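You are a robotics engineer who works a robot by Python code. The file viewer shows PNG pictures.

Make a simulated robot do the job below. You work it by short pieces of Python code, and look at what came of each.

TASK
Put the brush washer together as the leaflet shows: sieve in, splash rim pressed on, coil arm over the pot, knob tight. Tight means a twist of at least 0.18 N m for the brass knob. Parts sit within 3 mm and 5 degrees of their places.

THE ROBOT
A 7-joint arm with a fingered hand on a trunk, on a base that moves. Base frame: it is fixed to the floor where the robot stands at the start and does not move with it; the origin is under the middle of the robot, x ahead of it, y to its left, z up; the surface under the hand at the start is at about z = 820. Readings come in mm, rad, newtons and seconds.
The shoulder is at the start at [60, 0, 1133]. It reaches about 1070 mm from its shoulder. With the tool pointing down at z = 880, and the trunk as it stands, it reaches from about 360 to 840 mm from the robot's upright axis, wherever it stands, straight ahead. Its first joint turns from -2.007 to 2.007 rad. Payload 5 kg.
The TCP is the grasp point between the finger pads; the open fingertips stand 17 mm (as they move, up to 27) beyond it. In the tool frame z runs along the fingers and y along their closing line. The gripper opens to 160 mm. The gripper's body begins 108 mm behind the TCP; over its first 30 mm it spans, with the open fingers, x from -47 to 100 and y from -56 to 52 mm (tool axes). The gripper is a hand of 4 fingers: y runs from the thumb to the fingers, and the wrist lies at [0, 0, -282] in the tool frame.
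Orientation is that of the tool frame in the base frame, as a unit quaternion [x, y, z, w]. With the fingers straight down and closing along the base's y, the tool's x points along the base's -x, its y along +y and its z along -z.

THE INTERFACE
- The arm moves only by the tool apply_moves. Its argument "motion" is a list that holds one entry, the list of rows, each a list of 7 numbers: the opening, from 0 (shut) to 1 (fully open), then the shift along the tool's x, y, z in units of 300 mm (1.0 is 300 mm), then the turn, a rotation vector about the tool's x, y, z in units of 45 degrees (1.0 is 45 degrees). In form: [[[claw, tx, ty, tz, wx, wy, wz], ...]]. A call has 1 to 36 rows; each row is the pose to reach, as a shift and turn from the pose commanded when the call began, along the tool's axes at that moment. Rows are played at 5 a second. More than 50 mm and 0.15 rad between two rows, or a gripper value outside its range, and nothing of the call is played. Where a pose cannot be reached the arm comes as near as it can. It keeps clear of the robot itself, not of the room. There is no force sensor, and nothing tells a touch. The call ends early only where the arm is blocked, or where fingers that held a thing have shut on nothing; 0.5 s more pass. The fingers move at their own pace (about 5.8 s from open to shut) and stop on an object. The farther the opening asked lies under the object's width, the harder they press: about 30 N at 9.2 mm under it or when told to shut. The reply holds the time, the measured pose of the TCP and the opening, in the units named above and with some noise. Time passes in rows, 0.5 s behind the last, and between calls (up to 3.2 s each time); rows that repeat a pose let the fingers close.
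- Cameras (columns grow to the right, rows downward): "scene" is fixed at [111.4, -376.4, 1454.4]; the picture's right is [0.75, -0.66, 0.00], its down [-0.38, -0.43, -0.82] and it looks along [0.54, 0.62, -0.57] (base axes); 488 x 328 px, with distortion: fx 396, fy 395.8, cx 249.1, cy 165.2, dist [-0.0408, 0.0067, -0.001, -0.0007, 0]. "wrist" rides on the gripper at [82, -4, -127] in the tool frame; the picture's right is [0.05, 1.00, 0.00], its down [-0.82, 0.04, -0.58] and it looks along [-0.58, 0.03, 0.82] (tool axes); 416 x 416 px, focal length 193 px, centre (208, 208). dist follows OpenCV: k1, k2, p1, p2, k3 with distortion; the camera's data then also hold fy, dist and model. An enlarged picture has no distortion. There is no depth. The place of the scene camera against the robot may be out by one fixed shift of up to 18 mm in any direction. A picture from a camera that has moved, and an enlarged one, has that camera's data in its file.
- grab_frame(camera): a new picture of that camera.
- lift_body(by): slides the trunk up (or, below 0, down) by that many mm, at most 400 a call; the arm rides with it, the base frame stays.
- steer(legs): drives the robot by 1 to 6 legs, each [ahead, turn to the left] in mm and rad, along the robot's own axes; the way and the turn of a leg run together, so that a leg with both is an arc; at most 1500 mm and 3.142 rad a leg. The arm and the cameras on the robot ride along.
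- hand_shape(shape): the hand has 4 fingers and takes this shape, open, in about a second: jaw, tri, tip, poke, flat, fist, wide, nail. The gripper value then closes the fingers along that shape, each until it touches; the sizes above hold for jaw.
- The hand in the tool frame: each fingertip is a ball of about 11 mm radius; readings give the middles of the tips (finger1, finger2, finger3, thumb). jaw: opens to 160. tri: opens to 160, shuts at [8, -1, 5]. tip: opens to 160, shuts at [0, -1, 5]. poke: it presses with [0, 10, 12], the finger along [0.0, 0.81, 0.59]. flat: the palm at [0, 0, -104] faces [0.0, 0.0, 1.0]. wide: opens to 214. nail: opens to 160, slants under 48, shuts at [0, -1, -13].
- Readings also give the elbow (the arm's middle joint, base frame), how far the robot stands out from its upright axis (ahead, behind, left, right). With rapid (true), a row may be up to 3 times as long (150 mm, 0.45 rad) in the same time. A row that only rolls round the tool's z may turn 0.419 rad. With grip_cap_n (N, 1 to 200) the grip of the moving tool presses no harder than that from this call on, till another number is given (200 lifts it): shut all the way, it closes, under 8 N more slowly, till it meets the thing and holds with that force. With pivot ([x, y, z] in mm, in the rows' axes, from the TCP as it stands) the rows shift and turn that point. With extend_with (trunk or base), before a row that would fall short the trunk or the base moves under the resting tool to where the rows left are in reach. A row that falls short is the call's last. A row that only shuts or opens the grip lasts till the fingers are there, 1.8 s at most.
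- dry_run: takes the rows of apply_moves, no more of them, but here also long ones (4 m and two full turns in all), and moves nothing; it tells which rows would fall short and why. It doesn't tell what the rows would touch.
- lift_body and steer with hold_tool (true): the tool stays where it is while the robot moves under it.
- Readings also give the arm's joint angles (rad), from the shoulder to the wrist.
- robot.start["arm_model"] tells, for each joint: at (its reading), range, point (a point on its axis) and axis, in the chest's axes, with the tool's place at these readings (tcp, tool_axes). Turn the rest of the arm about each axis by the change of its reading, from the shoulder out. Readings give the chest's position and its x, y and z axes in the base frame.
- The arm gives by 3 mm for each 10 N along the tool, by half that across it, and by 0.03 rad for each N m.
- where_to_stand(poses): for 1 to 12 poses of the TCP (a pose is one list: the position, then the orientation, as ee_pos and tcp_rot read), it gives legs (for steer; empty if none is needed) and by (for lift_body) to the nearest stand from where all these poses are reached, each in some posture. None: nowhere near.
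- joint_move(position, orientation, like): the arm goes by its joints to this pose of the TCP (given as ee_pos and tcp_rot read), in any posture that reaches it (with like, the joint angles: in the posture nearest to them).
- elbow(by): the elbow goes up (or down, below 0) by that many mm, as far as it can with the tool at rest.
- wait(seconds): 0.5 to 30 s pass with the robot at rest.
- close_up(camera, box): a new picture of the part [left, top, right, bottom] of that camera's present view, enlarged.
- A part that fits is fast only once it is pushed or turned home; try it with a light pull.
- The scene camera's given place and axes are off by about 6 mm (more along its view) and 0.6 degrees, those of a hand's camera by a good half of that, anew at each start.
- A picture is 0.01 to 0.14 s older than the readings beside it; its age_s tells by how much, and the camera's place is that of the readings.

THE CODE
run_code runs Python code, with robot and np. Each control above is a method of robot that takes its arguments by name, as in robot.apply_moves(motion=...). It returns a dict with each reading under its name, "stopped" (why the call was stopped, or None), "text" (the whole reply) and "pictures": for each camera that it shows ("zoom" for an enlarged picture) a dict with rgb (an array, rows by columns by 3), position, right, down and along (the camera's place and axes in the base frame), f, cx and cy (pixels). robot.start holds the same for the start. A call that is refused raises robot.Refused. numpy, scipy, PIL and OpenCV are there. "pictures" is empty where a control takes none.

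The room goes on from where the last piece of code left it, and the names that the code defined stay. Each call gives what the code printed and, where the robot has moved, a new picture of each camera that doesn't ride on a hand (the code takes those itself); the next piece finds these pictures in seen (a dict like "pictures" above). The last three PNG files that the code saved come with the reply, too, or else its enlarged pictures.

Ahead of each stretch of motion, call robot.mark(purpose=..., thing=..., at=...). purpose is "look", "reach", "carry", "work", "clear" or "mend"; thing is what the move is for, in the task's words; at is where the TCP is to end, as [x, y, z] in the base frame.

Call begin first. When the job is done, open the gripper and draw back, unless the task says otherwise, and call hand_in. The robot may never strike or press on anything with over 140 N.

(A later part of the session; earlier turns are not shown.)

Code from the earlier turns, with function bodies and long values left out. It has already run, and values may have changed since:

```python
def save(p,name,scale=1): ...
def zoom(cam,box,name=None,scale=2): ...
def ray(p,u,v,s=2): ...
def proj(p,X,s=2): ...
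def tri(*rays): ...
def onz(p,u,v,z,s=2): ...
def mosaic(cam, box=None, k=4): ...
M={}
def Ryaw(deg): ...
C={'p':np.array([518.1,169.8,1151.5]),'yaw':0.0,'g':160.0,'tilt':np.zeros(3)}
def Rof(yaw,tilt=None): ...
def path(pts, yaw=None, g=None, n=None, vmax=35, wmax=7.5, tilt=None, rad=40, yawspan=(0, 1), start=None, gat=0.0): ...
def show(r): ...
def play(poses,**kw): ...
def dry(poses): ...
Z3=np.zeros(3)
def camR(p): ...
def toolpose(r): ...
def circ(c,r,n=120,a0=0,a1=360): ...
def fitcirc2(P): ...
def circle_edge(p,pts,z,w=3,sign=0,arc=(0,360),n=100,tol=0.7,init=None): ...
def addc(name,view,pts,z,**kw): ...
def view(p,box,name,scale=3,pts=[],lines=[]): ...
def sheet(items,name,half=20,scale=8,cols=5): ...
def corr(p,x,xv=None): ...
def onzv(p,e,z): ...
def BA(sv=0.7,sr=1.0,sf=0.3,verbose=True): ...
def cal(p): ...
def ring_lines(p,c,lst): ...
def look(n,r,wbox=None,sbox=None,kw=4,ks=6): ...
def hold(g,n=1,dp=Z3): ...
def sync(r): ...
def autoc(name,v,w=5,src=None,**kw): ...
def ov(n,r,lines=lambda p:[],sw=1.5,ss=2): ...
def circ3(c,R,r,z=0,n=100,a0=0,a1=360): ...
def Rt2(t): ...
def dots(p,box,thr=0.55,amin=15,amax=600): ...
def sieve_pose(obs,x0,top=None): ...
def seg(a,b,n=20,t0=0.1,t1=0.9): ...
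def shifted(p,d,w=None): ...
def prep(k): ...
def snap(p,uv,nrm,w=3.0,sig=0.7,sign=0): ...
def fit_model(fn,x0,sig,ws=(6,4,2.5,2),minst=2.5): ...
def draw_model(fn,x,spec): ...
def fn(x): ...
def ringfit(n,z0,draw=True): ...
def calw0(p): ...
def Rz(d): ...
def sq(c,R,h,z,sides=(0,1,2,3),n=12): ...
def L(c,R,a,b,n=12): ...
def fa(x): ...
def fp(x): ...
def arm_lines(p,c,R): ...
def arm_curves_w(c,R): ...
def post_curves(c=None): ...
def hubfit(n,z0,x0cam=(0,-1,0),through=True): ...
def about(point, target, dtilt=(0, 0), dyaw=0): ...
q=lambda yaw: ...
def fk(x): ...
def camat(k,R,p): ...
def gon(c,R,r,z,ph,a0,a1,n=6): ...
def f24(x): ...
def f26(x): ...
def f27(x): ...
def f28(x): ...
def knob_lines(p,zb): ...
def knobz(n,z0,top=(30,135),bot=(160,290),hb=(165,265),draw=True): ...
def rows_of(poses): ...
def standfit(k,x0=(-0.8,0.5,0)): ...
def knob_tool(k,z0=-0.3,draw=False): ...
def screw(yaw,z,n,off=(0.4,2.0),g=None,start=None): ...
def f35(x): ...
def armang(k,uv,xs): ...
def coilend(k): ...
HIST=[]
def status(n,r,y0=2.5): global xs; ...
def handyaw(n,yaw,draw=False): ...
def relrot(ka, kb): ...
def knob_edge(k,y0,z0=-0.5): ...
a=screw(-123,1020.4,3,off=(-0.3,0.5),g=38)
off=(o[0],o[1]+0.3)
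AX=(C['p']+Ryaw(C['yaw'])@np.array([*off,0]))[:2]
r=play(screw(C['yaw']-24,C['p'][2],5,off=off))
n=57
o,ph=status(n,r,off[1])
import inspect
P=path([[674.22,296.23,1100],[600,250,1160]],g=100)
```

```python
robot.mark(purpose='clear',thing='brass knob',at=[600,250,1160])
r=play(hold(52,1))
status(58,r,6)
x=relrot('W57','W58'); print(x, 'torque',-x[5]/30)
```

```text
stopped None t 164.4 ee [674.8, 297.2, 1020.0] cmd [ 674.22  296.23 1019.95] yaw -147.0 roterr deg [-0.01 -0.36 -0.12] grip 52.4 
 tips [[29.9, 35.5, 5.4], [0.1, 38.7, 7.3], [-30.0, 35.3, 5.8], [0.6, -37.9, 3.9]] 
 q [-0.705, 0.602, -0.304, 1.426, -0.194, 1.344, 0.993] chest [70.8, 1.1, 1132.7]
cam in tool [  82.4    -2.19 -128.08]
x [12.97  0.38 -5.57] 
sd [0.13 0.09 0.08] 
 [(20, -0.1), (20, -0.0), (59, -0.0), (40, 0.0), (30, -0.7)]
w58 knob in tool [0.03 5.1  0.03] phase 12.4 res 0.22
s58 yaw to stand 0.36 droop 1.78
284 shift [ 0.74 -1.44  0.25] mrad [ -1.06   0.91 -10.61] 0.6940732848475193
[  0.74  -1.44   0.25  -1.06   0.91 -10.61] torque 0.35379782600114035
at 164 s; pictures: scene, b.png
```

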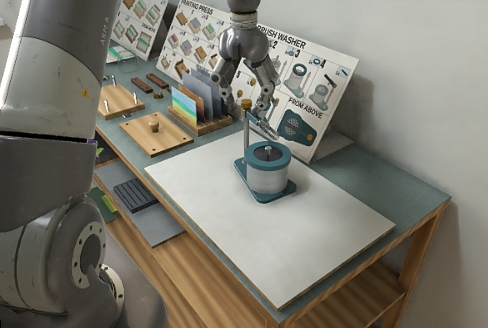

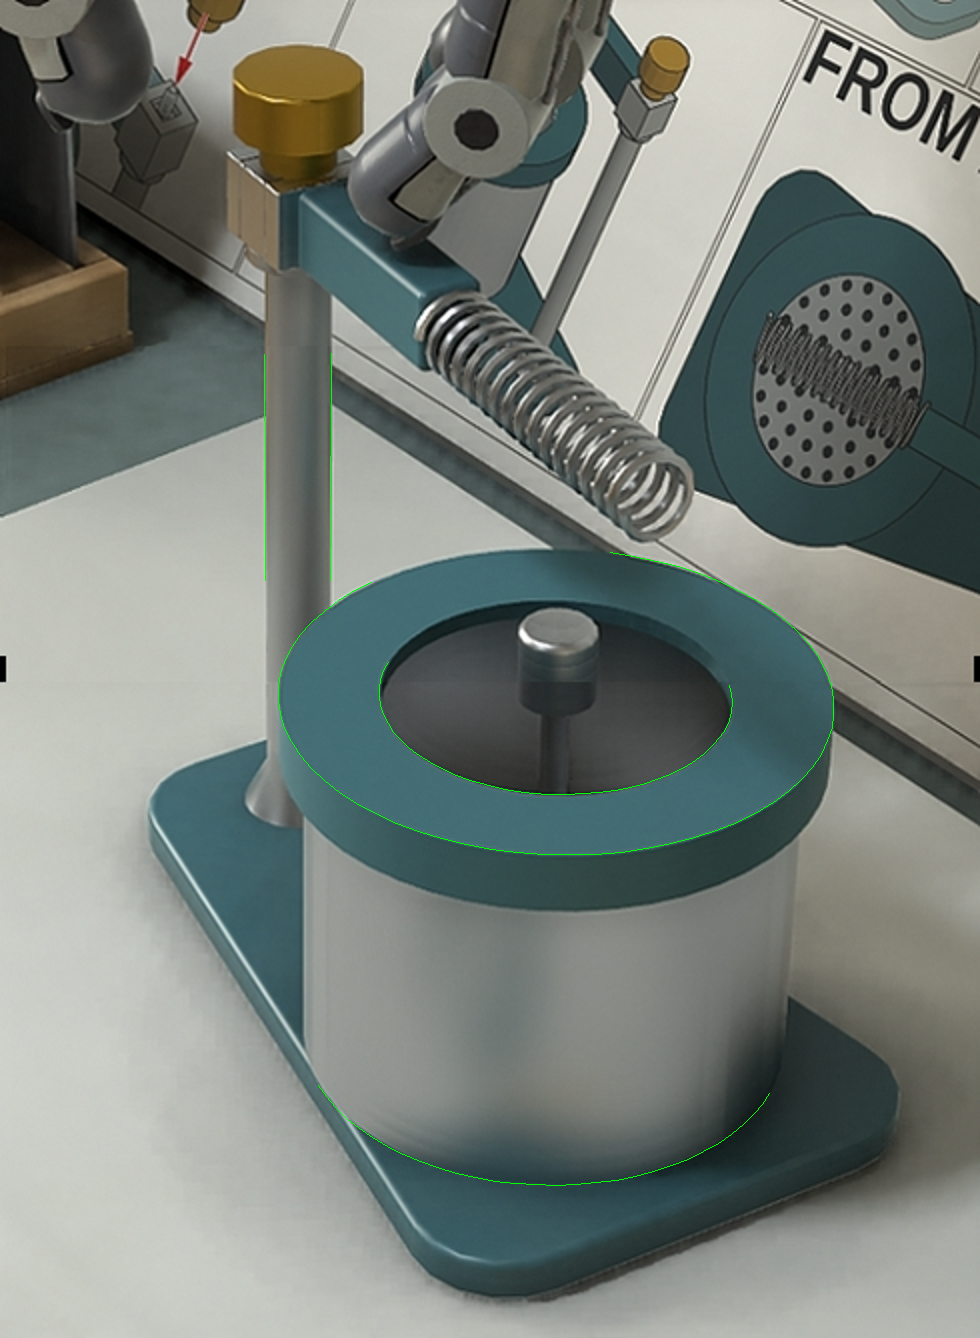

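```python
P=path([[674.22,296.23,1105],[600,250,1160]],g=100)
print(dry(P))
```

```text
every row is in reach
fingertips at the last pose, as now bent (base frame): [[645.0, 237.0, 1154.0], [622.0, 218.0, 1153.0], [595.0, 205.0, 1154.0], [580.0, 283.0, 1156.0]]
{'stopped': None, 'text': 'every row is in reach\nfingertips at the last pose, as now bent (base frame): [[645.0, 237.0, 1154.0], [622.0, 218.0, 1153.0], [595.0, 205.0, 1154.0], [580.0, 283.0, 1156.0]]', 'every row is in reach': '', 'fingertips at the last pose, as now bent (base frame)': [[645.0, 237.0, 1154.0], [622.0, 218.0, 1153.0], [595.0, 205.0, 1154.0], [580.0, 283.0, 1156.0]], 'pictures': {}}
at 164 s; pictures: scene
```

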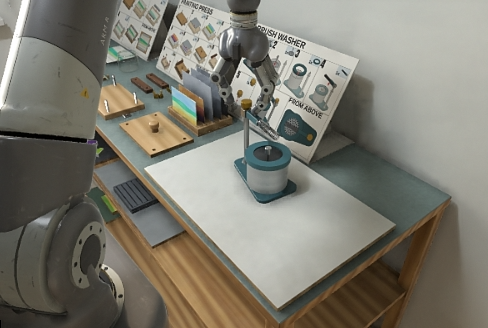

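```python
P=path([[674.22,296.23,1105],[600,250,1160]],g=110)
P=[(p[0],p[1],52 if i<2 else 110,p[3]) for i,p in enumerate(P)]
r=play(P)
w=robot.grab_frame(camera='wrist')['pictures']['wrist']
save(w,'wfinal.png',2)
m=mosaic('scene',[222,90,303,207],6)
print(type(m))
try:
    save(m,'sfinal.png',1)
except Exception as e:
    print(e)
```

```text
stopped None t 166.8 ee [599.7, 251.2, 1160.5] cmd [ 600.  250. 1160.] yaw -147.0 roterr deg [-0.01 -0.36 -0.12] grip 108.7 
 tips [[30.0, 66.2, 6.1], [-0.4, 65.7, 6.6], [-29.8, 65.2, 5.4], [-0.3, -67.6, 4.1]] 
 q [-0.761, 0.278, -0.333, 1.541, -0.382, 1.592, 0.942] chest [70.8, 1.0, 1132.7]
<class 'dict'>
at 167 s; pictures: scene, wfinal.png, sfinal.png
```

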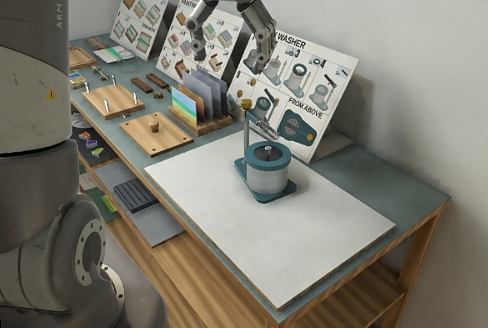

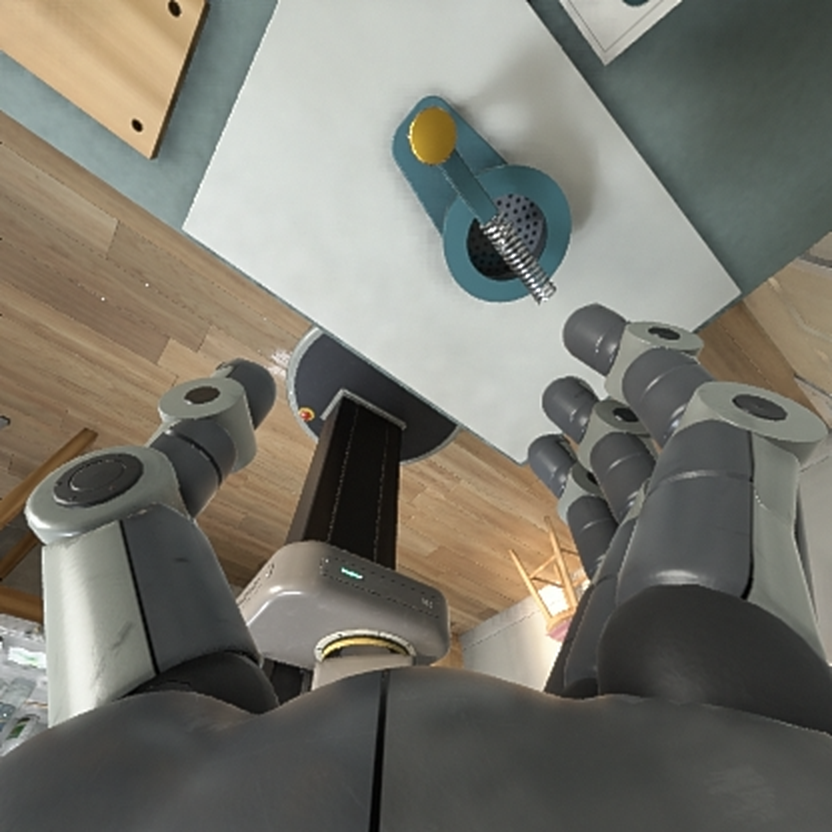

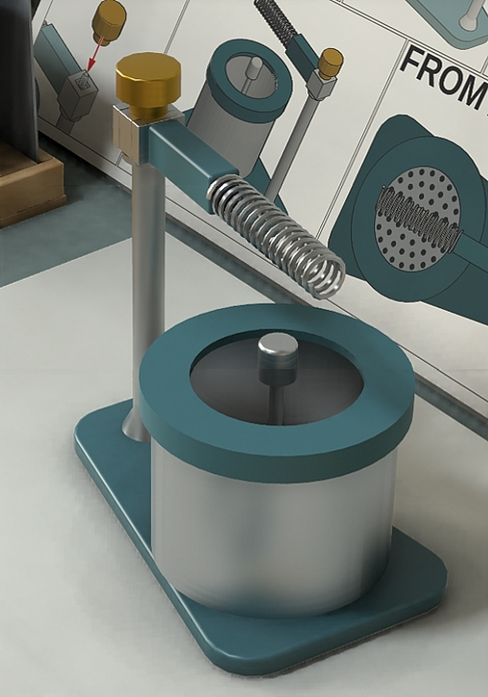

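Request:
hand_in()

```text
Handed in.
```

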